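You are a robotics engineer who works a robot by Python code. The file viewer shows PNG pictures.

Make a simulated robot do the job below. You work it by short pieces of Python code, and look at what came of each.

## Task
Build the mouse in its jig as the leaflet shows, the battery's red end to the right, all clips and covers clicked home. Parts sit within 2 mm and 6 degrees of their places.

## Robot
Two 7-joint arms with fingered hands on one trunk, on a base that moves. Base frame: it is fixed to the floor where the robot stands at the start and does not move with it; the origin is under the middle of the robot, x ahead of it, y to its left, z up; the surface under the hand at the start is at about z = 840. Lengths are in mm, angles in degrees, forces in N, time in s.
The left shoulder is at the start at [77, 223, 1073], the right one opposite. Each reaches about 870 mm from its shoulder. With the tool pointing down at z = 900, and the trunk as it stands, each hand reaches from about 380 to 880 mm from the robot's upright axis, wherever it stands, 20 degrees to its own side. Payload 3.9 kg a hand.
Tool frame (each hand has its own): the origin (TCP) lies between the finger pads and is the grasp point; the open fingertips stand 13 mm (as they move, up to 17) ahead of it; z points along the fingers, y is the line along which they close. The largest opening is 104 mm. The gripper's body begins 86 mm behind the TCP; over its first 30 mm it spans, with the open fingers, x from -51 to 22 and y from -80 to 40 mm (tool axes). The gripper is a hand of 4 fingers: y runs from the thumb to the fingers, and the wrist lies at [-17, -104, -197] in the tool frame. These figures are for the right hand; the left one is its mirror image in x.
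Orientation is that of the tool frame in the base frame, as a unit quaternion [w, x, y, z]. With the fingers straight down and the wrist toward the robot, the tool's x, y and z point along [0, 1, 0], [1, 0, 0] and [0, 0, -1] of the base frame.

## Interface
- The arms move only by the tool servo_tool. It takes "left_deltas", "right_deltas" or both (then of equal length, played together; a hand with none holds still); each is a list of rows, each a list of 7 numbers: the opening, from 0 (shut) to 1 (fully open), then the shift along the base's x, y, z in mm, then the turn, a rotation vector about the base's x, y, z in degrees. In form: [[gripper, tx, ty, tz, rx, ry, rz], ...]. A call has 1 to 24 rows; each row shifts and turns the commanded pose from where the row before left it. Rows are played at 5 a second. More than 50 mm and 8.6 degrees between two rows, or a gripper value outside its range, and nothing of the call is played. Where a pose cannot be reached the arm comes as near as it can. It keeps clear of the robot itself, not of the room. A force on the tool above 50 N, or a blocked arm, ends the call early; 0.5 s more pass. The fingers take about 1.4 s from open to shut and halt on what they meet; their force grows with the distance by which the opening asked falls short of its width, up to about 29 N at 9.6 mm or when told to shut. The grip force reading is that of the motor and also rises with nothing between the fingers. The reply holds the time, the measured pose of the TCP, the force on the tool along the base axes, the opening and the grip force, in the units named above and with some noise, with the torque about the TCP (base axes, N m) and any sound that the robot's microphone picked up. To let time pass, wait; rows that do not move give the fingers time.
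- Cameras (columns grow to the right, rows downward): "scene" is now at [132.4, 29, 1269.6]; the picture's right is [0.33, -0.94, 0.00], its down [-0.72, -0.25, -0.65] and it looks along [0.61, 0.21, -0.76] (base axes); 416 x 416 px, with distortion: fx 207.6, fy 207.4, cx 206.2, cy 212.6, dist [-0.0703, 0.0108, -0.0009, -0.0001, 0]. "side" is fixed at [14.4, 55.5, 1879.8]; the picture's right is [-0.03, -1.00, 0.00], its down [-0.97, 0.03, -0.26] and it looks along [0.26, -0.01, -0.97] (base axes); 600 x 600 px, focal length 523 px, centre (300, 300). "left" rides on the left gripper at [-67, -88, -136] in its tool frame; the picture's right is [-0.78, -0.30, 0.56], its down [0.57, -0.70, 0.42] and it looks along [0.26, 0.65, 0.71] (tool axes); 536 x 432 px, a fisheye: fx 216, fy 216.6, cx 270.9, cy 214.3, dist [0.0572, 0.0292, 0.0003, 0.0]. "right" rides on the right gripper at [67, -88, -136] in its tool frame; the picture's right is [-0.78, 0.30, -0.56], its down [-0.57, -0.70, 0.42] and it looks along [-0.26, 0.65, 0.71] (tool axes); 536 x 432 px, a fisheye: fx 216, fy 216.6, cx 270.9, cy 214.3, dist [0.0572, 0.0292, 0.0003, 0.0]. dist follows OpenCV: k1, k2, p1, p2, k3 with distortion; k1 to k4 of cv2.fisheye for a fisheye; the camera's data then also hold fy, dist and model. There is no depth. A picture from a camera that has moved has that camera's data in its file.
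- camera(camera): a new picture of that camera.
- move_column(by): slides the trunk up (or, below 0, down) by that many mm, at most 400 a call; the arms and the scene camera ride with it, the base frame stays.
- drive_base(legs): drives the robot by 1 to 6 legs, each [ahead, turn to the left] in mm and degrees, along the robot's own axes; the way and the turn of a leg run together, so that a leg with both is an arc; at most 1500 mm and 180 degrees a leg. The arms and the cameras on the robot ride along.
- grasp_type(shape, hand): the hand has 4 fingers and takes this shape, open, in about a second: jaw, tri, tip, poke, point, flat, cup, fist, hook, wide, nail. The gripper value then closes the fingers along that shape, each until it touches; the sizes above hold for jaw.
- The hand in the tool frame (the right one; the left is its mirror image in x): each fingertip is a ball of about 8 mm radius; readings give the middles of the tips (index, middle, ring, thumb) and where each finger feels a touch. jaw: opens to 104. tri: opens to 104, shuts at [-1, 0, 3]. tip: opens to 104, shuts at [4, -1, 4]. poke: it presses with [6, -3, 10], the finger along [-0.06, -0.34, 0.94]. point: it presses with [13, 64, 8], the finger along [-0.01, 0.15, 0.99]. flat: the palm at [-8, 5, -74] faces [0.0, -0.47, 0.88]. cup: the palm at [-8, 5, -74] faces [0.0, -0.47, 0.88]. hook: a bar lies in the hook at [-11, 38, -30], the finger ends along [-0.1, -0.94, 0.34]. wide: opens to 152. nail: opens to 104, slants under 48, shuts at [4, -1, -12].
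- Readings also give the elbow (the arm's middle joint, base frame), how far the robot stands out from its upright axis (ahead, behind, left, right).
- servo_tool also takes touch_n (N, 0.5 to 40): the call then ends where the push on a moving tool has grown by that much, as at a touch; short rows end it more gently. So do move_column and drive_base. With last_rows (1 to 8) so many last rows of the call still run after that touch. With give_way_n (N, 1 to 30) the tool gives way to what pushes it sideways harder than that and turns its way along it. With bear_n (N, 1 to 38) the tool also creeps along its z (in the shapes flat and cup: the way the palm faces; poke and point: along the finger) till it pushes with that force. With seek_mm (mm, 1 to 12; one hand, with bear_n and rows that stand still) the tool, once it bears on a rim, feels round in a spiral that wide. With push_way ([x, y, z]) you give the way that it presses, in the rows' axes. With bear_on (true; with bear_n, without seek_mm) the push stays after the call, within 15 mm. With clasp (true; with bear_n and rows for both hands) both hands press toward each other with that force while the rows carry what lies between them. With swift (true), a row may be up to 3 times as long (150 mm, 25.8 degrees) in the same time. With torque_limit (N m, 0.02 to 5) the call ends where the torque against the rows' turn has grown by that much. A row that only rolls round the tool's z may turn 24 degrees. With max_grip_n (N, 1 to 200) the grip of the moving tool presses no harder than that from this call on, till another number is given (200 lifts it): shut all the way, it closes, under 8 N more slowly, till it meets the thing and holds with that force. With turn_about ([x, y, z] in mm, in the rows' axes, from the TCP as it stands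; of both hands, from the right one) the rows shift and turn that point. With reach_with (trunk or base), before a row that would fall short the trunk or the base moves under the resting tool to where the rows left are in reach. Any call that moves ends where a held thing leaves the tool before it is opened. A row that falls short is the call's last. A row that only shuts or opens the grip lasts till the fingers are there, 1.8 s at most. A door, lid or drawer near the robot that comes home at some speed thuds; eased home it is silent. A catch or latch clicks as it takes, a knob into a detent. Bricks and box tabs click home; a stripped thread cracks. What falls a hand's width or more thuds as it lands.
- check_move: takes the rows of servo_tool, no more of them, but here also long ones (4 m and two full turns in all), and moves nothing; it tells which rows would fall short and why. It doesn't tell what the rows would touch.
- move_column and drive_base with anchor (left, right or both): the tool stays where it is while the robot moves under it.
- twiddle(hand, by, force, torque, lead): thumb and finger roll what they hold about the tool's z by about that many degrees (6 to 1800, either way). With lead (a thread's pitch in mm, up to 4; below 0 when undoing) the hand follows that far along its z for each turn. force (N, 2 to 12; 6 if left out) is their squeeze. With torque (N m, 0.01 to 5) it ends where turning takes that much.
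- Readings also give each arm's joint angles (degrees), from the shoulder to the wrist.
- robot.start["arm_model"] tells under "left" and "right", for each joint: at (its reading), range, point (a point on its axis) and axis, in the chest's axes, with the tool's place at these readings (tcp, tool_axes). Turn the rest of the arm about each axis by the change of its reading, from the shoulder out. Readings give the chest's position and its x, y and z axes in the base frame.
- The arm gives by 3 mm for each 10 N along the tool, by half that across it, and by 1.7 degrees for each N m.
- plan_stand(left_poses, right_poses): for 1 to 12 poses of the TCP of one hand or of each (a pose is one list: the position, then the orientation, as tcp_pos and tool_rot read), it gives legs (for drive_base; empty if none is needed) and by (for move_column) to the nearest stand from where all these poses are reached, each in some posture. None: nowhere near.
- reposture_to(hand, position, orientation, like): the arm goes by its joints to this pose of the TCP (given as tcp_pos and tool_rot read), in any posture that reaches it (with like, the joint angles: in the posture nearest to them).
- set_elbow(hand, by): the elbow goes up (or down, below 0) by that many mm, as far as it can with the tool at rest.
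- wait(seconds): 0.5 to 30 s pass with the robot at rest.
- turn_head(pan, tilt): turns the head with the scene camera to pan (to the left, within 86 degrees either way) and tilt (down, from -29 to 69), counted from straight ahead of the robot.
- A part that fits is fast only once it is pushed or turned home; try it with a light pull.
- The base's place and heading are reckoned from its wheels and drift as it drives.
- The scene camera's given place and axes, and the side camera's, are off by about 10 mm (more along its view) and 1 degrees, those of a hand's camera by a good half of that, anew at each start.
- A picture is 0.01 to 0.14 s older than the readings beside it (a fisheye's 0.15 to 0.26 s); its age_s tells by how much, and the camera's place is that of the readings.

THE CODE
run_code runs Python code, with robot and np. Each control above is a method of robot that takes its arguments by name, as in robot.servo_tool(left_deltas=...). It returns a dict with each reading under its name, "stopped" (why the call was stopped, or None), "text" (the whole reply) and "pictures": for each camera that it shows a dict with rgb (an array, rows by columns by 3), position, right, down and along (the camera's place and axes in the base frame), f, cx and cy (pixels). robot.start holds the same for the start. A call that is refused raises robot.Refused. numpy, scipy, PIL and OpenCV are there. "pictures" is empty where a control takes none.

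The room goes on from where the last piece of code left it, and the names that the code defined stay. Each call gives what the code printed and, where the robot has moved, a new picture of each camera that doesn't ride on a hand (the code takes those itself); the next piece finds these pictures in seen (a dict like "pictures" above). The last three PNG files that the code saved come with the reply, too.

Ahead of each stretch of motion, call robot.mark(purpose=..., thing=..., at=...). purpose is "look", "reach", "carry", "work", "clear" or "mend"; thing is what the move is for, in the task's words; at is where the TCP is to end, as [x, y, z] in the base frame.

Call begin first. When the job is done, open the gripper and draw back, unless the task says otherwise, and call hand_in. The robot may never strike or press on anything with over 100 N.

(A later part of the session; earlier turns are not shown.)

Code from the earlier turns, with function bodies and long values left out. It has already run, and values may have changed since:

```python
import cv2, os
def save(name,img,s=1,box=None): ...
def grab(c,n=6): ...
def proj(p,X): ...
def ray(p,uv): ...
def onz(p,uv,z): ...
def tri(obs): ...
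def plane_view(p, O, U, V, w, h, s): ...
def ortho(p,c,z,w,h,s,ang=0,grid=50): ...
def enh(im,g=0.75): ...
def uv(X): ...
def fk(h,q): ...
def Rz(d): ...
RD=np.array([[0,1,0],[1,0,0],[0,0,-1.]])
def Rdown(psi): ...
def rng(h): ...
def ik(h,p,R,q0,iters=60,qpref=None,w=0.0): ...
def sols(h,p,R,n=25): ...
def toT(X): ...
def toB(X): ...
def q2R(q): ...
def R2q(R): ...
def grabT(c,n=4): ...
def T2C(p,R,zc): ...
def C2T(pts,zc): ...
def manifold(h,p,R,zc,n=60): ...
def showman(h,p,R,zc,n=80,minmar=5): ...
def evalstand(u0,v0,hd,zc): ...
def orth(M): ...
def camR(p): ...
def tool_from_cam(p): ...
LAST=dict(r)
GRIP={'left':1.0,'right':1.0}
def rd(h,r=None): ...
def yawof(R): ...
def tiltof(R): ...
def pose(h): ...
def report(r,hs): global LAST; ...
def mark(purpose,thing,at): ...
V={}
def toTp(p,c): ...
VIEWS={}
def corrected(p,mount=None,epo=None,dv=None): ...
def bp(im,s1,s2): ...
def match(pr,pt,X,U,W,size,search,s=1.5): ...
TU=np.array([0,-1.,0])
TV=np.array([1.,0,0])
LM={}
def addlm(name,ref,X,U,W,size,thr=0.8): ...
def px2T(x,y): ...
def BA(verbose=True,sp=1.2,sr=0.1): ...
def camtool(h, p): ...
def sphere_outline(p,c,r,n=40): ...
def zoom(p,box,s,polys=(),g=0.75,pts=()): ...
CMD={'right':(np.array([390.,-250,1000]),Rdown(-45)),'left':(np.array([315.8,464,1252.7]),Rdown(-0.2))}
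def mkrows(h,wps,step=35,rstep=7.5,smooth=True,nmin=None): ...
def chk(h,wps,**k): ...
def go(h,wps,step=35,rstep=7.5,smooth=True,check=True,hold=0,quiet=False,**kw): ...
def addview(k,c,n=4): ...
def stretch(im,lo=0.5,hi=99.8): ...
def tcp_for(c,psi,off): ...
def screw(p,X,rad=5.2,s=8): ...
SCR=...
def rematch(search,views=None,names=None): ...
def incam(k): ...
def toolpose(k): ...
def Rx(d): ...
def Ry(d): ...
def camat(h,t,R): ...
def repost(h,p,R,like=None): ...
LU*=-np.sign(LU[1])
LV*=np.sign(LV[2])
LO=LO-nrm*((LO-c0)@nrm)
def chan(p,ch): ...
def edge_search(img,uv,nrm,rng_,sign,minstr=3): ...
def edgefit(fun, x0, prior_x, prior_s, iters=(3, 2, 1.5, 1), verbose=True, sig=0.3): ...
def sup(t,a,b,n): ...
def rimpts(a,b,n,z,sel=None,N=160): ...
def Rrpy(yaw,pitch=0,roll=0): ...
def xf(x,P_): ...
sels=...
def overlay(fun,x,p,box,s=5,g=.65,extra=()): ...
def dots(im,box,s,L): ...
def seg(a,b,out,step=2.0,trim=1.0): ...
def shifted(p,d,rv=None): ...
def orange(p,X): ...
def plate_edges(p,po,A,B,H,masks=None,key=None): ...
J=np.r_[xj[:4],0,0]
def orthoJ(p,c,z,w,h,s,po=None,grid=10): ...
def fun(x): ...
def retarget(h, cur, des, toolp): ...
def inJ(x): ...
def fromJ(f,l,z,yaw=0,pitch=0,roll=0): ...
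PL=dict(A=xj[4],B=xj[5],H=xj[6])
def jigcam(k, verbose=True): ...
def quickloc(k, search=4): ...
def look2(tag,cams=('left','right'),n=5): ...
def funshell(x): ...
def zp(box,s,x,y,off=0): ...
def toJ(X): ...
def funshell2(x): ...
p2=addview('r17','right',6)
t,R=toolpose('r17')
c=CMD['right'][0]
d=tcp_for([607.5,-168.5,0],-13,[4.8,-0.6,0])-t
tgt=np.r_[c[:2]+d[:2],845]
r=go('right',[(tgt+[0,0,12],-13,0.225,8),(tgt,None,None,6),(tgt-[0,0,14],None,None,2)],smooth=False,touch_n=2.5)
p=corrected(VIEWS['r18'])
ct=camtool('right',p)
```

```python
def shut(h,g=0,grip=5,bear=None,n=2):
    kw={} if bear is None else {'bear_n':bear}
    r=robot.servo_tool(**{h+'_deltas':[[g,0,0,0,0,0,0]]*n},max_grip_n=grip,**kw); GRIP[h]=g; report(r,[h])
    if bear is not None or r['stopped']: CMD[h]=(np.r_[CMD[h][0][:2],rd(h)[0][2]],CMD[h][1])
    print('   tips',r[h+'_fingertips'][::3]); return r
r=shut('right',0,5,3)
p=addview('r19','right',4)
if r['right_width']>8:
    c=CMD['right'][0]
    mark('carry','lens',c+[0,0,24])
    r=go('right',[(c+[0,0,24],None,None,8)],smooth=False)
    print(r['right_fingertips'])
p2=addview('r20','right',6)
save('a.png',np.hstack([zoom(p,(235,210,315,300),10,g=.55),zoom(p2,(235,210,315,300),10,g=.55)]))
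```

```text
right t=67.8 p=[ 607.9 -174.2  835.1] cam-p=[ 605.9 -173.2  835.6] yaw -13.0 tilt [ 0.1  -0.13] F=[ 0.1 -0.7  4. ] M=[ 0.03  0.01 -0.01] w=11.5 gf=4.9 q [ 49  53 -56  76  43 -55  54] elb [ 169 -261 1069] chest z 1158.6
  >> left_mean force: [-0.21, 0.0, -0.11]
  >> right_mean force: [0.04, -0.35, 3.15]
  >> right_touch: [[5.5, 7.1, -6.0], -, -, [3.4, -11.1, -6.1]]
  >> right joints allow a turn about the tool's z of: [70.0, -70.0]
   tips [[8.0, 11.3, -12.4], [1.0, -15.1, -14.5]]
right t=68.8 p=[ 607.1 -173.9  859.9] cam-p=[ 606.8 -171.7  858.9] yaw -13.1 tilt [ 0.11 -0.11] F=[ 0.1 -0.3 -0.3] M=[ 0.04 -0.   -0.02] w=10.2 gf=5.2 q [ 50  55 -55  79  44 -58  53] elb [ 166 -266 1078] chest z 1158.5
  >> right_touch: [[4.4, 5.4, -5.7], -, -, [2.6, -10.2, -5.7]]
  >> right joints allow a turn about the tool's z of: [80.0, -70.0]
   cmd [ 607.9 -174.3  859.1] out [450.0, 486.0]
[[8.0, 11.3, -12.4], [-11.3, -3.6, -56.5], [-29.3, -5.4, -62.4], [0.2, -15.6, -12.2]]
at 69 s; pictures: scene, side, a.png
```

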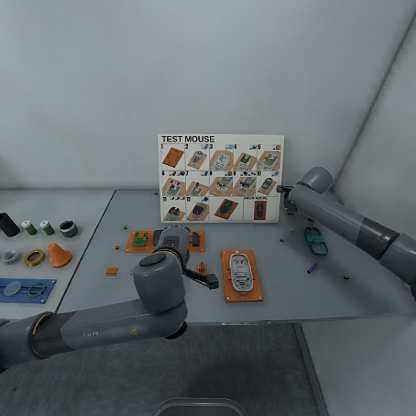

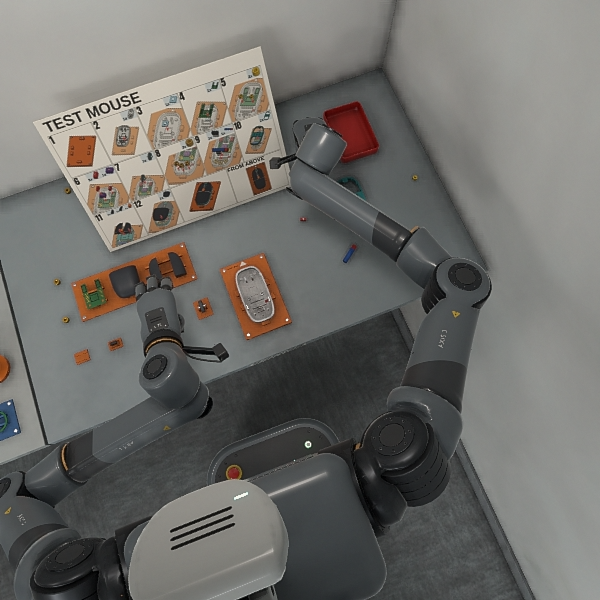

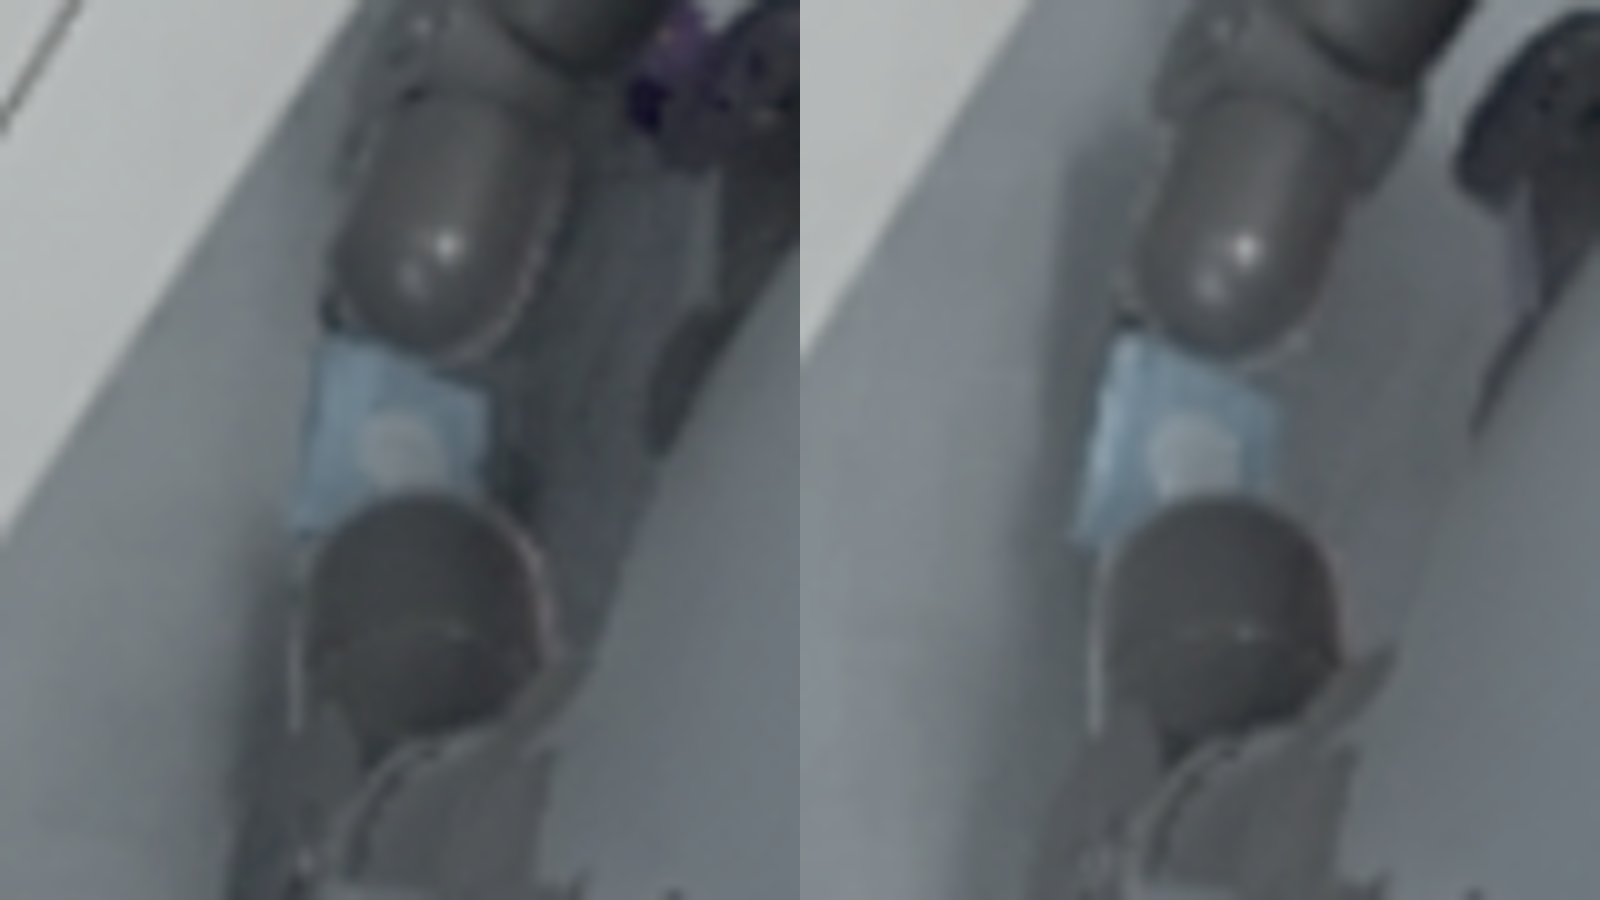

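```python
addview('l20','left',10); quickloc('l20')
def jigfit(ks):
    C={k:corrected(VIEWS[k]) for k in ks}; masks={}
    def fun(x):
        out=[]
        for i,k in enumerate(ks): out+=plate_edges(shifted(C[k],x[7+3*i:10+3*i]),np.r_[x[:4],0,0],x[4],x[5],x[6],masks,k)
        return out
    x0=np.r_[J[:4],PL['A'],PL['B'],PL['H'],np.zeros(3*len(ks))]
    return edgefit(fun,x0,x0,np.r_[5,5,5,2,5,5,5,np.full(3*len(ks),.3)],verbose=False)
xj=jigfit(['l20','r13','r8','0right','0left','0side','1right']); print(np.round(xj,2))
J=np.r_[xj[:4],0,0]; PL=dict(A=xj[4],B=xj[5],H=xj[6])
Cl=jigcam('l20'); Cr=jigcam('r13')
def funshell3(x):
    po=x[:6]; a,b,n=60.1,29.15,3.56; out=[]
    out.append((Cl,*[xf(po,w) for w in rimpts(a,b,n,11,lambda f,l:(l>0)&(f<30)|(f<-50))],'y',-1))
    out.append((Cl,*[xf(po,w) for w in rimpts(a-3,b-3,3.6,11,lambda f,l:(f<99))],'y',1))
    out.append((Cl,*[xf(po,w) for w in rimpts(a,b,n,11,lambda f,l:(l<-15)|(f>50))],'o',1))
    out.append((Cr,*[xf(po,w) for w in rimpts(a,b,n,11,lambda f,l:(f<30)&(l>0))],'o',1))
    out.append((Cr,*[xf(po,w) for w in rimpts(a,b,n,11,lambda f,l:(f<5)&(l<-15))],'y',-1))
    out.append((Cr,*[xf(po,w) for w in rimpts(a-3,b-3,3.6,11,lambda f,l:(f<5))],'y',1))
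    return out
x0=fromJ(0,0,2,-.5)
SH=edgefit(funshell3,x0,x0,np.r_[3,3,3,3,.05,.05],iters=(2.5,2,1.5,1)); print(inJ(SH))
def toS(X): return np.round((np.asarray(X)-SH[:3])@Rrpy(*SH[3:6]),2)
def fromS(f,l,z,yaw=0,pitch=0,roll=0): return np.r_[xf(SH,[f,l,z]),SH[3]+yaw,pitch,roll]
def inS(x): return np.round(np.r_[toS(x[:3]),x[3]-SH[3],x[4:6]],2)
# r3 saw the same shell on the table: put that camera into the shell's present frame
def recam(p,old,new):
    Rr=Rrpy(*new[3:6])@Rrpy(*old[3:6]).T; q=dict(p); q['position']=Rr@(p['position']-old[:3])+new[:3]; q['right'],q['down'],q['along']=(Rr@camR(p)).T; return q
def shell_in(k,x0,sel):
    p=corrected(VIEWS[k])
    def fun(x): return [(p,*[xf(x,w) for w in rimpts(60.1,29.15,3.56,11,sel)],'y',-1),(p,*[xf(x,w) for w in rimpts(57.1,26.15,3.6,11,sel)],'y',1)]
    x=edgefit(fun,x0,x0,np.r_[3,3,1,2,.05,.05],verbose=False); print(k,np.round(x,2)); return recam(p,x,SH)
C3=shell_in('r3',np.array([393.8,-336.6,841,180,0,0]),sels['r3']); C5=shell_in('r5',np.array([394,-336.2,841,180,0,0]),sels['r5'])
bl=(385,150,525,270)
save('a.png',zoom(Cl,bl,11,g=.6))
save('b.png',np.hstack([orthoJ(c,(0,0),2.5,66,126,8,SH,5) for c in (Cl,Cr,C3)]))
```

```text
l20 dv [ 0.89  0.77 -0.31 -0.01  0.01 -0.01] 57 ['sNL', 'tNR']
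[344.61  36.7  848.11   1.21  81.89  49.77   1.68   0.22  -0.09   0.03  -0.08  -0.04  -0.09  -0.08   0.12   0.05   0.11   0.01   0.03   0.01   0.06  -0.03  -0.19  -0.03  -0.04   0.02  -0.03   0.05]
l20 jig tie [ 0.26 -0.1   0.   -0.    0.01  0.  ] [32, 21, 40, 33]
r13 jig tie [-0.09  0.01 -0.18 -0.    0.   -0.  ] [40, 38, 12]
x [344.55  36.75 850.26   0.61   0.08   0.08] 
sd [0.05 0.03 0.05 0.07 0.04 0.05]
edges [(70, 70, 0.13), (160, 160, 0.25), (87, 87, 0.01), (56, 56, 0.13), (35, 35, 0.12), (85, 85, 0.13)]
[-0.06  0.05  2.15 -0.61  0.08  0.08]
r3 [ 393.78 -336.57  841.    180.01    0.01   -0.  ]
r5 [ 394.27 -335.88  840.87  179.93    0.     -0.  ]
at 69 s; pictures: a.png, b.png
```

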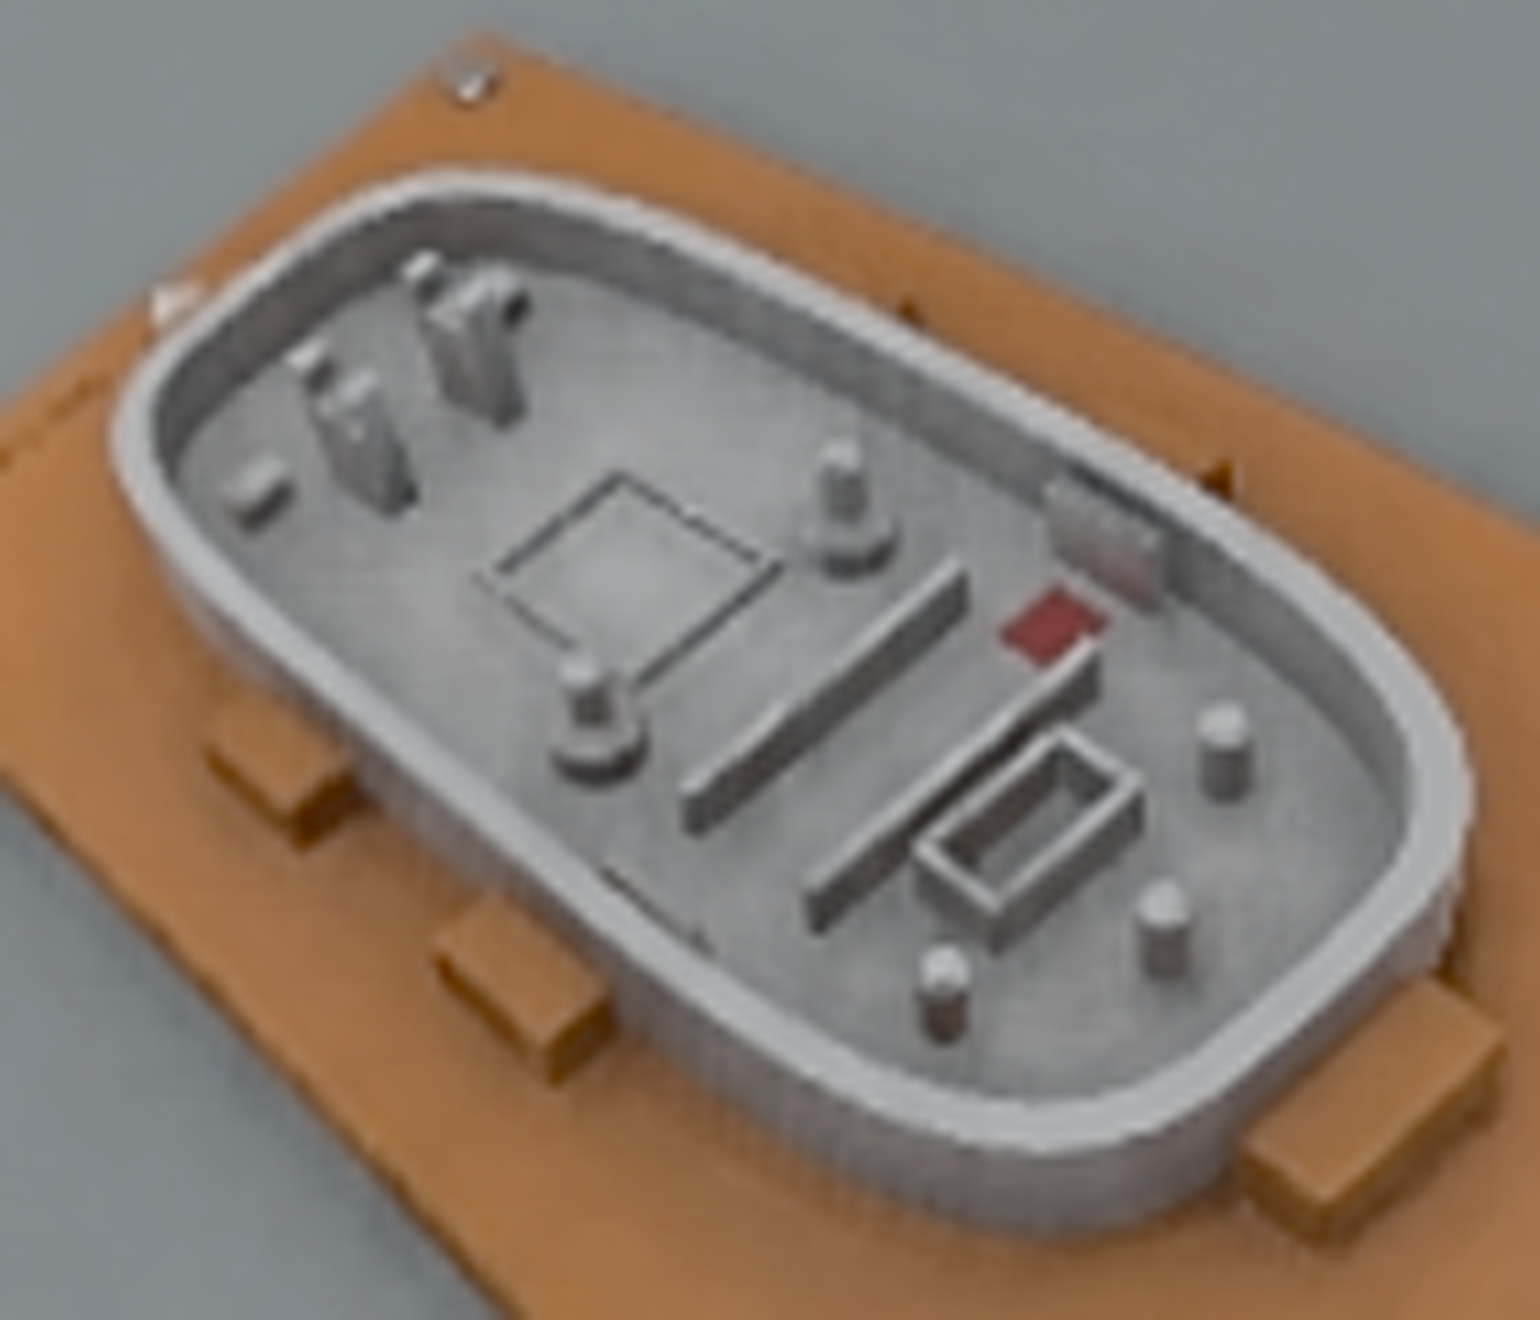

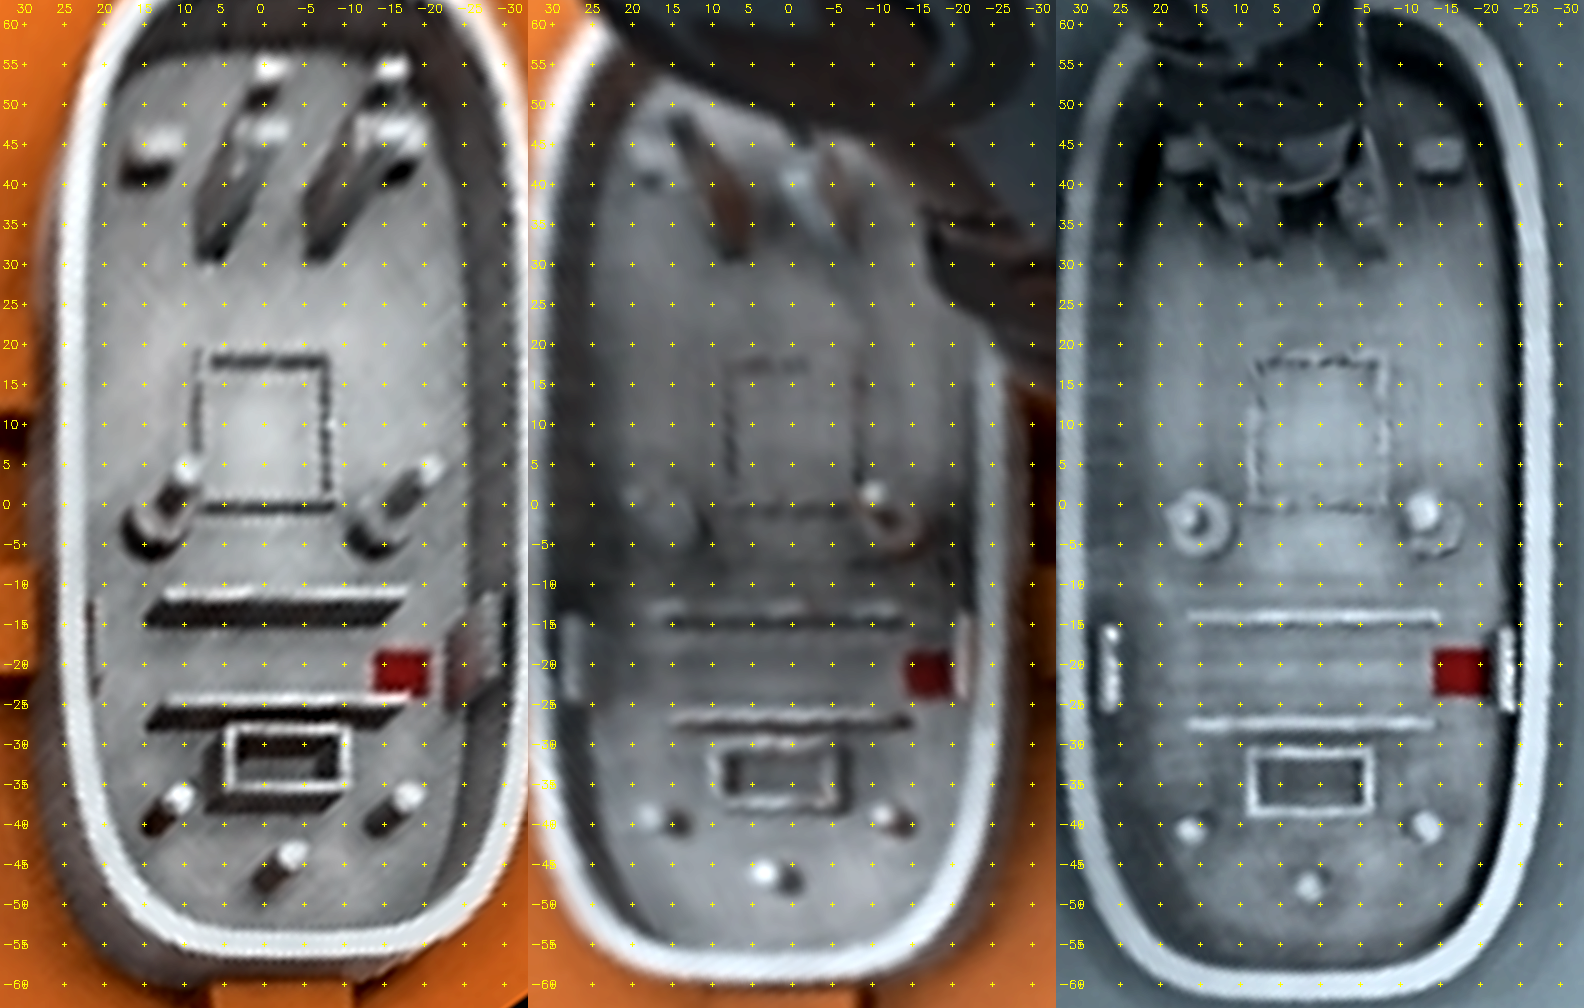

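```python
tg=np.array([354,37,862.])
def evalobs(h,cam,R,tg):
    ct=camtool(h,VIEWS['2'+h]); t=np.array(cam,float)-R@ct['position']; c=camat(h,t,R); sg=-1 if h=='left' else 1
    px=proj(c,[tg,tg+[45,0,0],tg-[55,0,0]]); a=proj(c,[tg+[.5,0,0],tg-[.5,0,0]])
    print('tcp',np.round(t),'wrist',np.round(t+R@[-17*sg,-104,-197]),'tips',np.round(t+R@[0,35,10]),np.round(t+R@[0,-35,10]),'px',np.round(px).tolist(),'px/mm %.2f'%np.linalg.norm(a[0]-a[1]))
    return t
for cam,R in [((380,200,990),Rz(-75)@Ry(-20)@RD),((375,200,990),Rz(-70)@Ry(-25)@RD),((385,195,990),Rz(-80)@Ry(-15)@Rx(15)@RD),((370,195,990),Rz(-75)@Ry(-15)@Rx(20)@RD)]:
    t=evalobs('left',cam,R,tg); showman('left',t,R,1159,30)
print('right at jig, yaw -10'); showman('right',(349,35,862),Rdown(-10),1159,80,2)
print('trunk 1230'); showman('right',(349,35,862),Rdown(-10),1230,80,2)
```

```text
tcp [487.  82. 890.] wrist [ 460.  246. 1040.] tips [496.  47. 893.] [479. 110. 869.] px [[404.0, 176.0], [360.0, 199.0], [458.0, 147.0]] px/mm 1.12
   mar  5 [ 104   36 -118   77 -159  -24  -95] elb [ 251  414 1257] minv 201 maxv 414
   mar 24 [ 88  45 -94  90 140 -18 -50] elb [ 244  474 1197] minv 201 maxv 473
   mar 51 [ 74  46 -80  93 111 -24 -32] elb [ 233  496 1141] minv 201 maxv 495
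   mar 48 [ 42  25 -37  92  73 -56 -30] elb [179 451 981] minv 201 maxv 451
   mar 13 [ 33 -10  -4  88  42 -84 -48] elb [130 300 934] minv 201 maxv 352
   mar  9 [ 110   32 -138   93   77   28   33] elb [ 247  396 1278] minv 201 maxv 395
   mar 25 [  97   42 -122   90   47   19   50] elb [ 248  453 1228] minv 201 maxv 452
   mar 36 [  87   44 -111   85   14   18   74] elb [ 244  477 1187] minv 201 maxv 476
   mar 61 [ 71  43 -86  75 -35  28 107] elb [ 231  492 1117] minv 201 maxv 491
   mar 50 [ 54  36 -57  71 -70  42 122] elb [ 210  480 1044] minv 201 maxv 480
   mar 41 [  40   18  -24   70 -103   62  124] elb [175 422 967] minv 201 maxv 421
   mar 23 [  35    0   -1   71 -126   77  117] elb [149 350 938] minv 201 maxv 366
tcp [494.  84. 903.] wrist [ 450.  257. 1038.] tips [507.  50. 909.] [485. 110. 879.] px [[426.0, 189.0], [380.0, 209.0], [484.0, 161.0]] px/mm 1.16
   mar  9 [ 113   29 -138   74 -115  -34 -122] elb [ 246  376 1286] minv 211 maxv 375
   mar 20 [ 87  47 -95  92 144 -11 -53] elb [ 239  486 1199] minv 211 maxv 485
   mar 48 [ 78  49 -86  96 113 -13 -29] elb [ 231  504 1161] minv 211 maxv 504
   mar 44 [ 37  21 -31  95  67 -56 -29] elb [159 440 957] minv 211 maxv 439
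   mar 10 [ 31 -13  -2  91  40 -81 -48] elb [117 290 928] minv 211 maxv 349
   mar 34 [  92   47 -113   96   59   12   34] elb [ 240  480 1211] minv 211 maxv 480
   mar 41 [  84   48 -106   92   32   11   56] elb [ 236  495 1181] minv 211 maxv 494
   mar 64 [ 67  46 -83  80 -32  21 105] elb [ 222  506 1109] minv 211 maxv 505
   mar 52 [ 57  41 -64  76 -59  31 120] elb [ 208  500 1061] minv 211 maxv 499
   mar 28 [  33    5   -6   74 -119   68  121] elb [144 374 933] minv 211 maxv 374
   mar  5 [  33  -18   19   77 -143   82  109] elb [121 278 935] minv 211 maxv 342
tcp [512.  89. 901.] wrist [ 452.  232. 1062.] tips [521.  54. 901.] [509. 120. 883.] px [[416.0, 125.0], [376.0, 159.0], [466.0, 82.0]] px/mm 1.19
   mar 33 [ 101   42 -110   94  131   -5  -43] elb [ 245  444 1252] minv 191 maxv 444
   mar 42 [  94   45 -105   96   97   -7  -16] elb [ 244  468 1221] minv 191 maxv 468
   mar 48 [ 59  40 -62  96  74 -37 -22] elb [ 216  494 1072] minv 191 maxv 494
   mar 45 [ 42  22 -36  94  59 -58 -34] elb [180 439 977] minv 191 maxv 438
   mar 29 [ 100   43 -118   95   65    5   21] elb [ 245  453 1243] minv 191 maxv 452
   mar 31 [  96   44 -116   92   40    6   42] elb [ 245  462 1227] minv 191 maxv 462
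   mar 36 [  91   45 -111   86    5   10   73] elb [ 244  473 1204] minv 191 maxv 472
   mar 43 [  85   45 -104   81  -20   14   93] elb [ 242  480 1181] minv 191 maxv 480
   mar 54 [ 70  43 -78  75 -61  27 118] elb [ 232  490 1117] minv 191 maxv 489
   mar 32 [  38    9  -12   74 -124   68  116] elb [165 386 951] minv 191 maxv 385
tcp [515. 106. 911.] wrist [ 426.  237. 1068.] tips [527.  71. 911.] [510. 137. 893.] px [[425.0, 111.0], [385.0, 146.0], [479.0, 65.0]] px/mm 1.25
   mar 13 [ 118   32 -134   82 -116  -15 -137] elb [ 234  382 1312] minv 199 maxv 382
   mar 17 [ 112   38 -123   86 -147   -6 -114] elb [ 237  412 1297] minv 199 maxv 412
   mar 38 [  90   49 -109   96   16   -4   59] elb [ 234  494 1206] minv 199 maxv 494
   mar 42 [ 71  49 -81 102  54 -23   8] elb [ 221  516 1131] minv 199 maxv 515
   mar 43 [ 45  34 -48 101  52 -47 -18] elb [ 184  485 1007] minv 199 maxv 485
   mar 19 [ 116   36 -128   99  139   12  -37] elb [ 233  399 1312] minv 199 maxv 398
   mar 33 [ 59  43 -59  81 -94  33 139] elb [ 212  504 1076] minv 199 maxv 504
   mar 40 [  42   27  -31   81 -115   52  132] elb [180 461 986] minv 199 maxv 461
   mar 28 [  33    5   -8   83 -135   68  119] elb [143 377 932] minv 199 maxv 377
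right at jig, yaw -10
   mar  5 [ 117   54 -142  138   32  -56  140] elb [ 198 -191 1321] minv -190 maxv 36
   mar  8 [ 33  56 -61 136  17 -92  88] elb [ 108 -283 1021] minv -282 maxv 36
   mar 13 [ 11  30 -42 131  -3 -99  60] elb [  34 -196  907] minv -195 maxv 36
   mar 17 [  0   6 -33 127 -20 -96  38] elb [-19 -87 870] minv -87 maxv 36
   mar  4 [ -9 -19 -27 124 -36 -87  17] elb [-57  33 889] minv -44 maxv 63
   mar  6 [ 133   34 -141  122 -121   39  -46] elb [ 192  -76 1378] minv -76 maxv 36
   mar 19 [  92   65 -100  125 -130   68  -77] elb [ 191 -252 1238] minv -251 maxv 36
   mar 18 [  57   65  -65  126 -139   82  -94] elb [ 158 -290 1127] minv -289 maxv 36
   mar 16 [  36   57  -43  127 -148   90 -108] elb [ 122 -286 1042] minv -285 maxv 36
trunk 1230
   mar 14 [  92   56 -130  130   22  -64  134] elb [ 215 -225 1288] minv -225 maxv 36
   mar 14 [  70   62 -108  130   19  -73  118] elb [ 182 -270 1214] minv -269 maxv 36
   mar 15 [ 42  59 -80 129  13 -80 100] elb [ 128 -286 1122] minv -286 maxv 36
   mar 18 [ 18  46 -57 126   2 -86  80] elb [  58 -256 1028] minv -256 maxv 36
   mar 23 [ -4  12 -36 121 -19 -84  45] elb [ -45 -116  943] minv -115 maxv 36
   mar  3 [-16 -20 -25 117 -36 -73  18] elb [-88  38 965] minv -42 maxv 66
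   mar  3 [ 125   19 -144  116 -131   39  -27] elb [ 223  -15 1398] minv -52 maxv 36
   mar 19 [ 108   43 -128  117 -134   54  -51] elb [ 237 -145 1350] minv -144 maxv 36
   mar 13 [  45   59  -63  121 -151   79  -96] elb [ 142 -283 1139] minv -283 maxv 36
at 69 s; pictures: none, as the robot has not moved
```

```python
def orthoTool(k,c,z,w,h,s,grid=5):
    p=incam(k); 
    im=stretch(plane_view(p,[c[0],c[1],z],[-1,0,0],[0,1,0],w,h,s)).copy()
    for y in np.arange(np.ceil((c[1]-h/2)/grid)*grid,c[1]+h/2,grid):
        r_=int(round((c[1]+h/2-y)*s-.5)); cv2.putText(im,'%g'%y,(2,r_+4),0,.4,(255,255,0),1)
        for x in np.arange(np.ceil((c[0]-w/2)/grid)*grid,c[0]+w/2,grid):
            q=int(round((c[0]+w/2-x)*s-.5)); cv2.drawMarker(im,(q,r_),(255,255,0),cv2.MARKER_CROSS,5,1); 
            cv2.putText(im,'%g'%x,(q-8,12),0,.4,(255,255,0),1)
    return im
save('a.png',np.hstack([orthoTool(k,(3,0),-8,40,40,14) for k in ['r18','r19','r20']]))
```

```text
at 69 s; pictures: a.png
```

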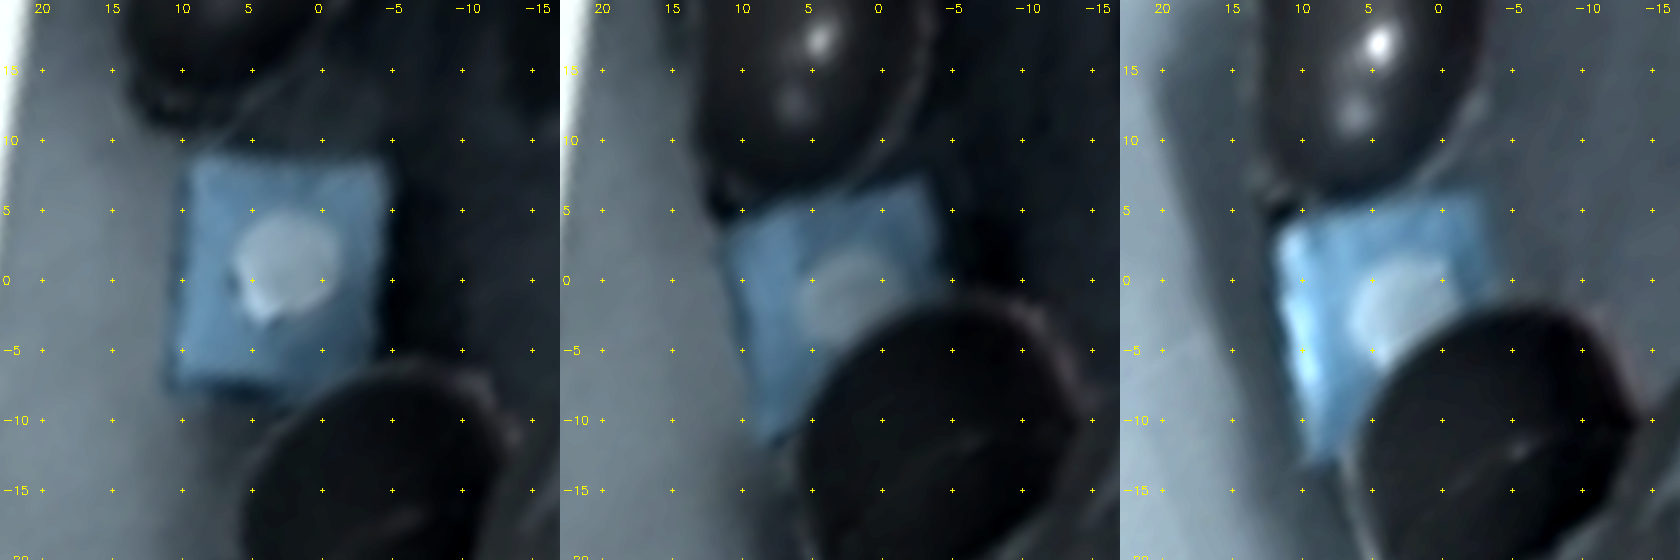

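```python
def go2(wl,wr,step=35,rstep=7.5,lag_r=0,lag_l=0,**kw):
    a,ea,ga=mkrows('left',wl,step,rstep); b,eb,gb=mkrows('right',wr,step,rstep)
    a=[[GRIP['left'],0,0,0,0,0,0]]*lag_l+a; b=[[GRIP['right'],0,0,0,0,0,0]]*lag_r+b
    n=max(len(a),len(b)); a+=[[ga,0,0,0,0,0,0]]*(n-len(a)); b+=[[gb,0,0,0,0,0,0]]*(n-len(b))
    for i in range(0,n,24):
        t=robot.check_move(left_deltas=a[i:i+24],right_deltas=b[i:i+24])['text']
        if 'fall short' in t: raise RuntimeError(t)
        r=robot.servo_tool(left_deltas=a[i:i+24],right_deltas=b[i:i+24],**kw)
        if r['stopped']: break
    GRIP['left'],GRIP['right']=ga,gb
    CMD['left'],CMD['right']=(rd('left',r),rd('right',r)) if r['stopped'] else (ea,eb)
    report(r,['left','right']); return r
OBS_L2=(np.array([492.,86,911]),Rz(-70)@Ry(-25)@RD)
t=tcp_for(xf(SH,[9,0,2])+[0,0,-1.5],-11,[3,-2.5,-4.6]); print(t)
mark('carry','lens',t+[0,0,10])
r=go2([([430,160,940],Rz(-35)@Ry(-22)@RD),OBS_L2],[([570,-165,895],-13),([400,-20,905],-11),(t+[0,0,28],-11)],step=30,lag_r=1)
Cl,Cr=look2('21')
print(r['right_fingertips'])
save('a.png',enh(Cl['rgb']),2)
save('b.png',zoom(Cl,(360,110,510,250),8,g=.6))
save('c.png',zoom(Cr,(200,190,340,340),7,g=.6))
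```

```text
[355.43366147  33.41613807 846.14330178]
left t=72.3 p=[492.4  86.7 912.1] cam-p=[491.2  86.2 913.3] yaw -70.1 tilt [  8.49 -23.29] F=[-0.2 -0.3 -0.5] M=[-0.   -0.01 -0.03] w=51.6 gf=0.0 q [ 66  48 -72  99  96 -21 -20] elb [ 216  515 1116] chest z 1160.1
right t=72.3 p=[354.3  33.2 871.7] cam-p=[353.8  33.4 870.5] yaw -11.1 tilt [-0.17 -0.05] F=[-1.  -0.4  0.3] M=[-0.03  0.01 -0.01] w=10.2 gf=5.4 q [ 37  58 -63 136  21 -92  90] elb [ 115 -288 1042] chest z 1160.1
  >> right_touch: [[3.0, 6.3, -5.1], -, -, [0.9, -10.1, -4.8]]
  >> left joints allow a turn about the tool's z of: [0.0, 0.0]
  >> right joints allow a turn about the tool's z of: [70.0, -260.0]
l21 dv [-2.07  0.7   0.2  -0.02  0.07  0.1 ] 8 ['sFL', 'tNR']
l21 jig tie [ 0.04 -2.    0.62 -0.01 -0.   -0.  ] [38, 8, 29, 8]
r21 dv [ 0.14  1.01  2.07  0.04 -0.12  0.1 ] 26 ['batt', 'swB', 'sFL', 'sNL', 'sNR', 'tNR']
r21 jig tie [-0.04 -0.17  0.1   0.   -0.01 -0.01] [22, 17, 40, 16]
[[8.3, 9.9, -11.7], [-11.3, -3.6, -56.5], [-29.3, -5.4, -62.4], [0.2, -15.6, -12.2]]
at 72 s; pictures: scene, side, a.png, b.png, c.png
```

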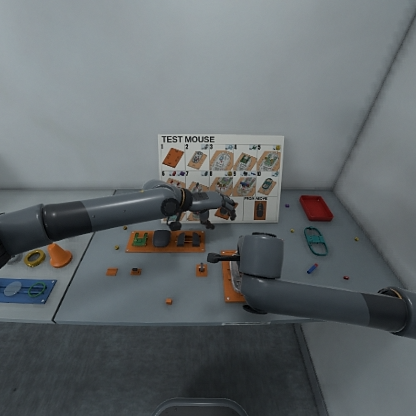

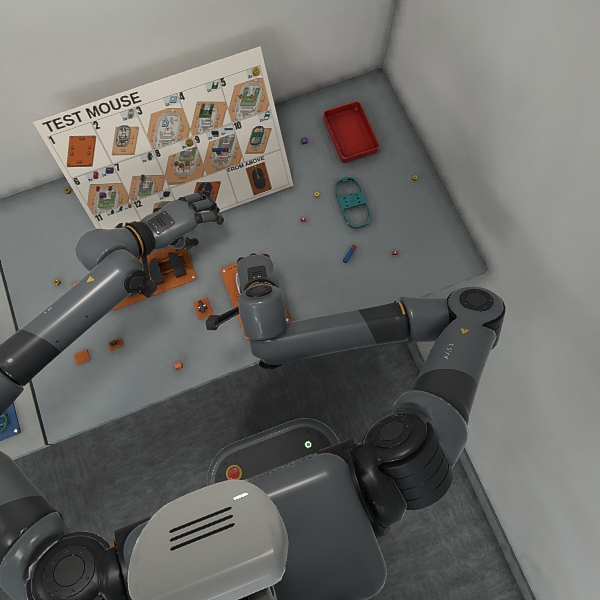

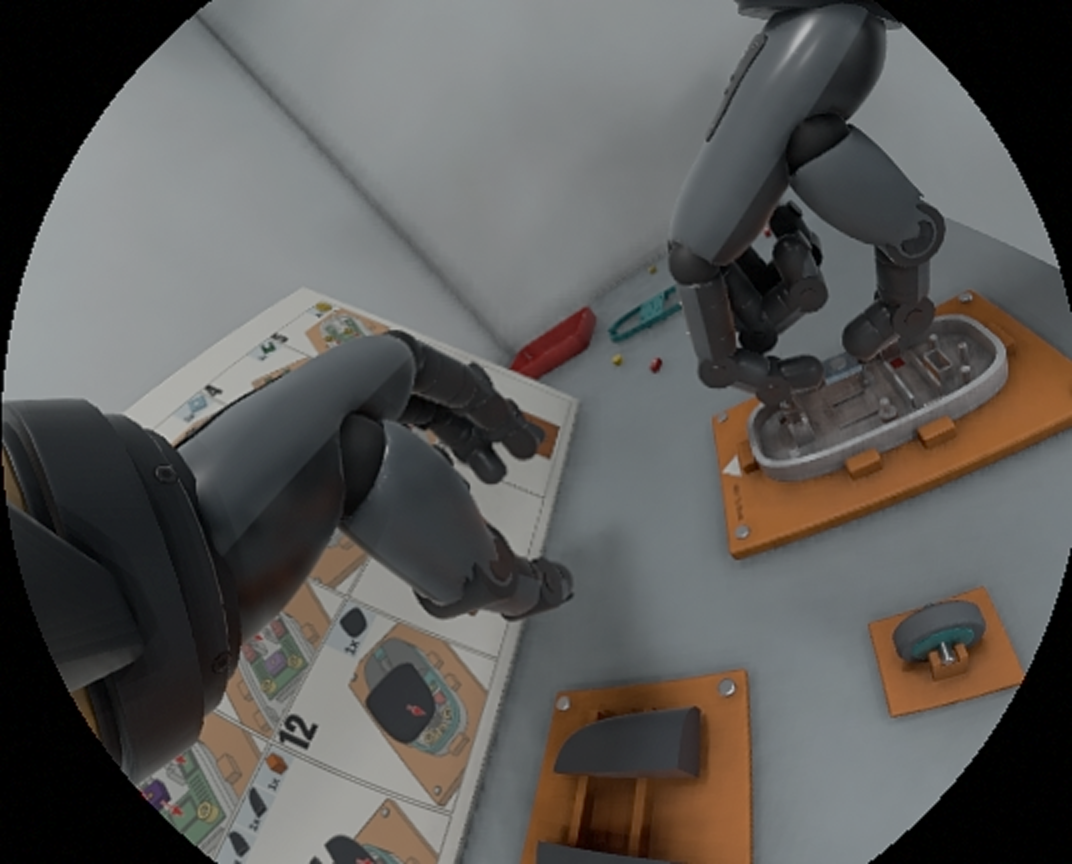

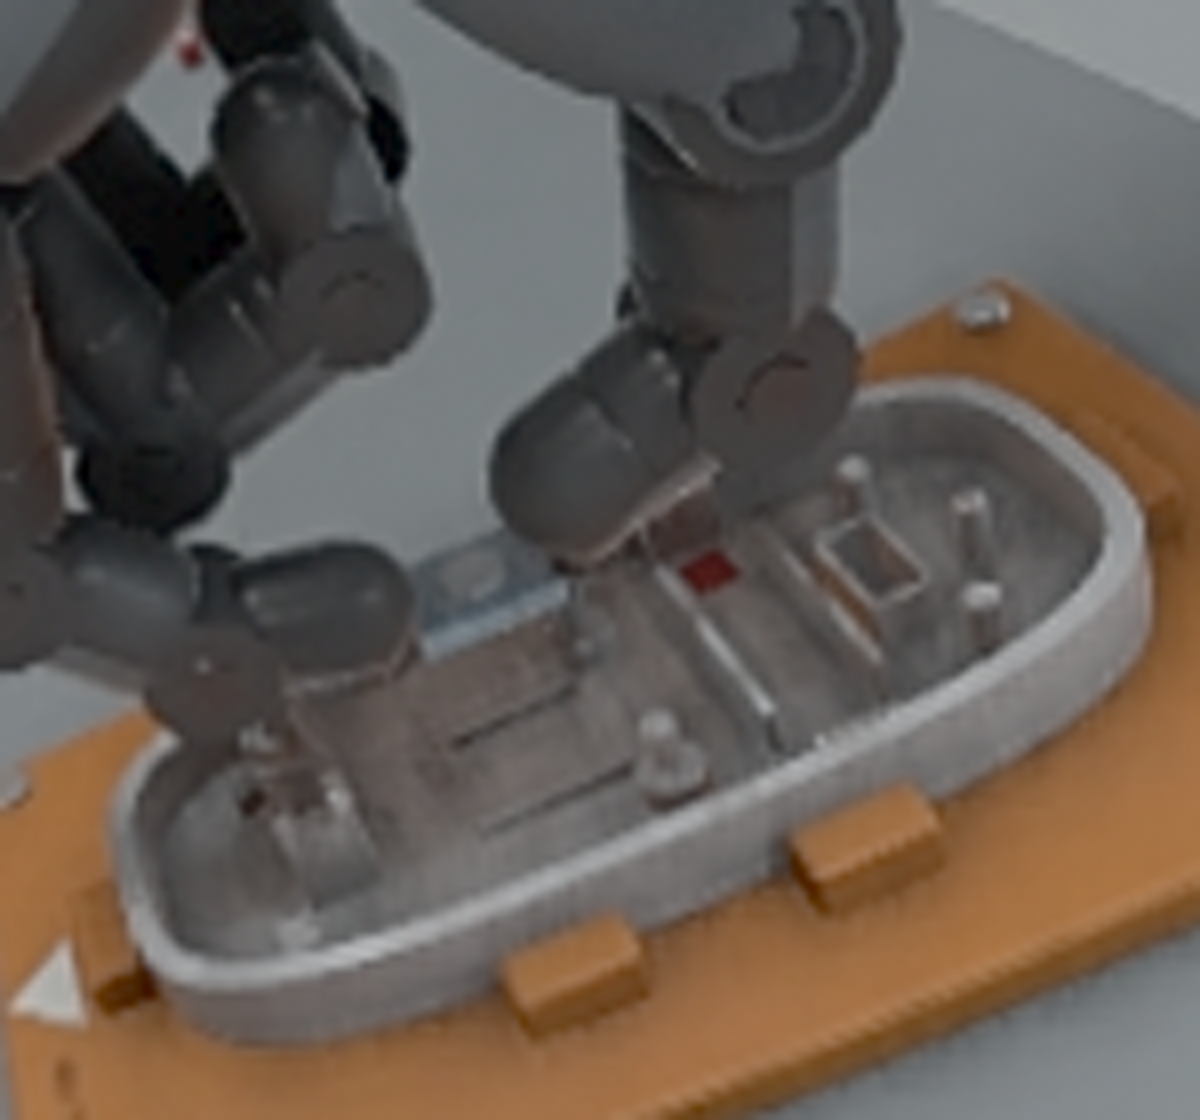

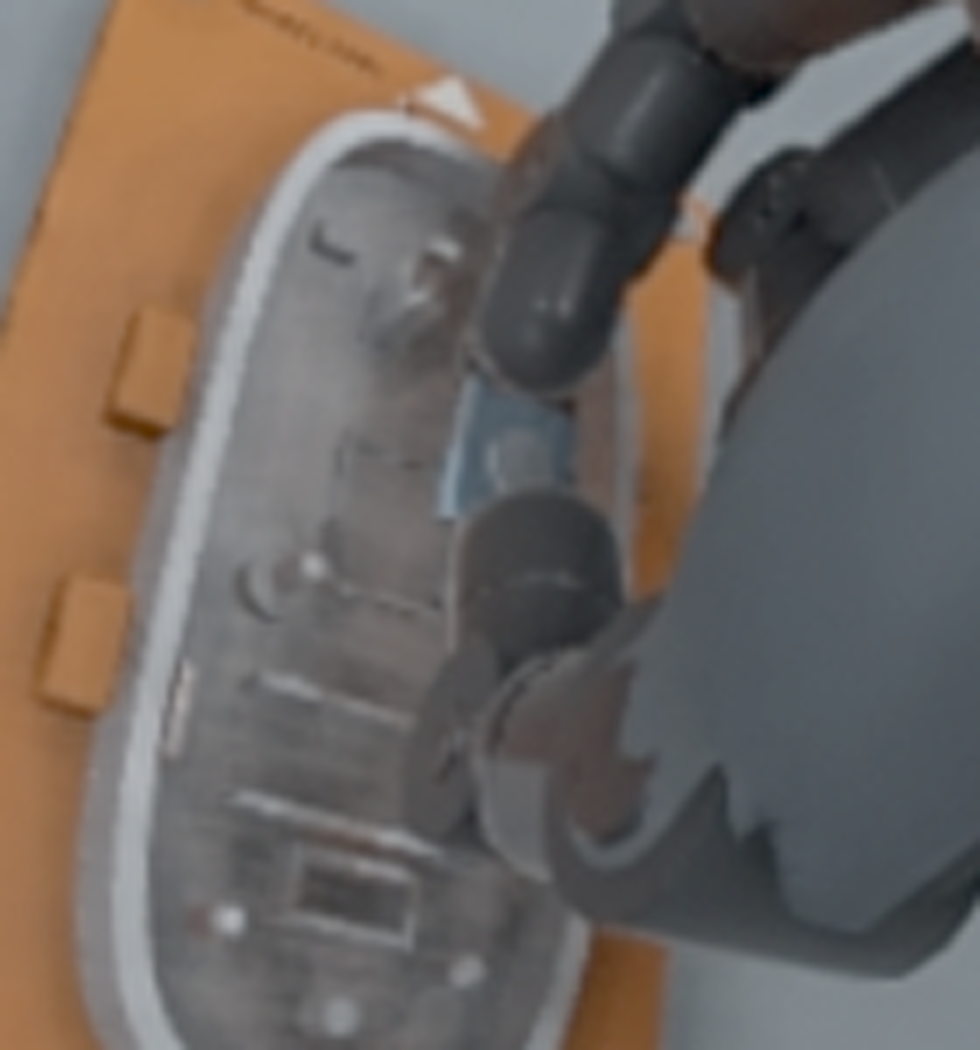

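```python
for k in ['r15','r16','r18','r19','r20','l14']:
    for l in LM.values(): l['obs'].pop(k,None)
    V[k]=VIEWS.pop(k)
def screw(p,X,rad=5.0,s=8):
    X=np.array(X,float)
    for it in range(4):
        im=plane_view(p,X,TU,TV,16,16,s).astype(float); n=im.shape[0]; g=(np.arange(n)+.5)/s-8; xx,yy=np.meshgrid(g,g); rr=np.hypot(xx,yy)
        ring=(rr>4.6)&(rr<5.6); q=(im[...,0]-im[...,2])/(im[...,0]+im[...,2]+1)
        if it==3 and (np.percentile(q[ring],8)<0.2 or np.median(q[rr<2])>0.5*np.median(q[ring])): return None
        d=im[...,0]-im[...,2]; bg=max(np.median(d[ring]),10)
        a=np.clip(1-d/bg,0,1); a=np.clip((a-.3)/.4,0,1)*(rr<rad)
        if a.sum()<s*s*6: return None
        X=X+TU*(a*xx).sum()/a.sum()-TV*(a*yy).sum()/a.sum()
    return X
LM['lens']['gone']=[k for k in LM['lens']['obs'] if k!='r17']; LM['chip']['gone']=list(LM['chip']['obs'])
for i,(a,b) in enumerate([(-185,-115),(-145,-115),(-105,-115),(-65,-110),(-150,-75),(-105,-75),(-150,-35),(-105,-35),(-175,-5),(-135,5)]):
    addlm('Lf%d'%i,'l1',LO+LU*a+LV*b,LU,LV,30)
rematch(6,names=[n for n in LM if n.startswith('Lf')]); rematch(8,views=['l21','r21']); rematch(4,names=list(SCR)); BA(False); rematch(4,views=['l21','r21']); BA()
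```

```text
0scene 81 rms 0.07 [-0.06 -0.3   0.31 -0.01 -0.02 -0.  ]
0side 86 rms 0.09 [-0.15  0.17  0.19 -0.   -0.01  0.  ]
0left 62 rms 0.08 [-0.55  0.    0.07  0.    0.06 -0.01]
0right 58 rms 0.08 [ 0.83  0.12 -0.43 -0.03 -0.03  0.01]
1scene 67 rms 0.06 [ 0.17  0.02 -0.17  0.    0.    0.01]
2scene 56 rms 0.08 [-0.08  0.09 -0.17  0.    0.02 -0.  ]
1left 74 rms 0.06 [-0.4   0.28 -0.6   0.04  0.05  0.02]
2left 74 rms 0.08 [-0.34 -0.83  0.15  0.01  0.03  0.01]
1right 76 rms 0.11 [ 0.25 -0.35 -0.1   0.01 -0.03 -0.04]
2right 64 rms 0.07 [-0.1  -0.55 -0.33 -0.09  0.01 -0.  ]
r1 9 rms 0.12 [-0.31 -1.33  0.03 -0.03  0.01 -0.02]
r2 2 rms 0.16 [0.39 1.22 0.13 0.03 0.   0.04]
r3 2 rms 0.12 [-0.24 -0.51 -0.37 -0.    0.01  0.05]
r4 3 rms 0.12 [-0.12  0.62  1.49  0.01  0.03 -0.02]
r5 2 rms 0.15 [ 0.5  -0.27 -0.17 -0.02 -0.04 -0.03]
r6 2 rms 0.07 [ 0.02 -0.62 -0.94 -0.   -0.01  0.01]
r7 3 rms 0.06 [-1.01  0.12 -0.02  0.    0.02  0.02]
r8 12 rms 0.13 [-0.16 -0.24 -0.74 -0.03  0.07 -0.03]
l1 27 rms 0.08 [ 0.63 -0.12  1.51  0.08 -0.02 -0.03]
l2 58 rms 0.06 [-1.26 -0.15 -0.68 -0.03 -0.09 -0.05]
l13 55 rms 0.04 [ 0.92  0.83 -0.12 -0.   -0.   -0.04]
r13 11 rms 0.11 [ 0.26 -1.01 -0.83 -0.05  0.04 -0.04]
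r14 5 rms 0.06 [ 0.1   0.69 -0.17  0.02  0.02 -0.02]
r17 3 rms 0.04 [ 0.86  0.01 -0.12  0.   -0.02  0.01]
l20 63 rms 0.04 [ 1.06  0.98 -0.28 -0.01  0.01 -0.04]
l21 12 rms 0.05 [-1.31  0.38  0.35 -0.02  0.06  0.09]
r21 30 rms 0.16 [ 0.15  0.83  1.92  0.01 -0.08  0.06]
scene [ 8.45  1.7   0.84 -0.14  0.47 -0.89] sd [1.36 2.18 1.59 0.14 0.12 0.1 ]
side [ -4.73   6.35 -10.46   0.67  -0.07  -0.15] sd [2.31 2.68 2.59 0.16 0.14 0.16]
left [  4.64   1.99 -13.07   0.51   0.48   0.29] sd [1.41 1.23 1.15 0.1  0.08 0.08]
right [0.97 2.18 9.21 0.45 0.47 0.37] sd [1.14 0.98 1.36 0.08 0.07 0.09]
{0: array([ 1.87992503, -0.24193511,  0.19594205]), 1: array([ 0.54334816, -1.19846982,  0.20638547]), 2: array([0., 0., 0.])}
jT [416.5  38.3 850.4] 9
lens [ 609.4 -168.9  845.6] 10
chip [ 654.  -189.4  845.9] 6
clipA [ 517.1 -166.2  848.2] 7
swA [ 472.8 -116.7  846.1] 5
frplate [ 475.2 -233.4  851.3] 6
clipB [ 477.6 -385.   844.7] 9
batt [ 370.7 -192.9  849.2] 8
swB [ 327.3 -272.9  842.1] 9
frplate2 [ 472.1 -232.8  851.2] 7
sFL [417.8  79.7 850.6] 5
sFR [419.4  -4.3 851. ] 4
sNL [269.6  76.7 850.9] 11
sNR [271.5  -7.3 850.9] 8
tFR [505.6 146.3 846.3] 4
tNR [429.4 144.8 846.3] 8
at 72 s; pictures: none, as the robot has not moved
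```

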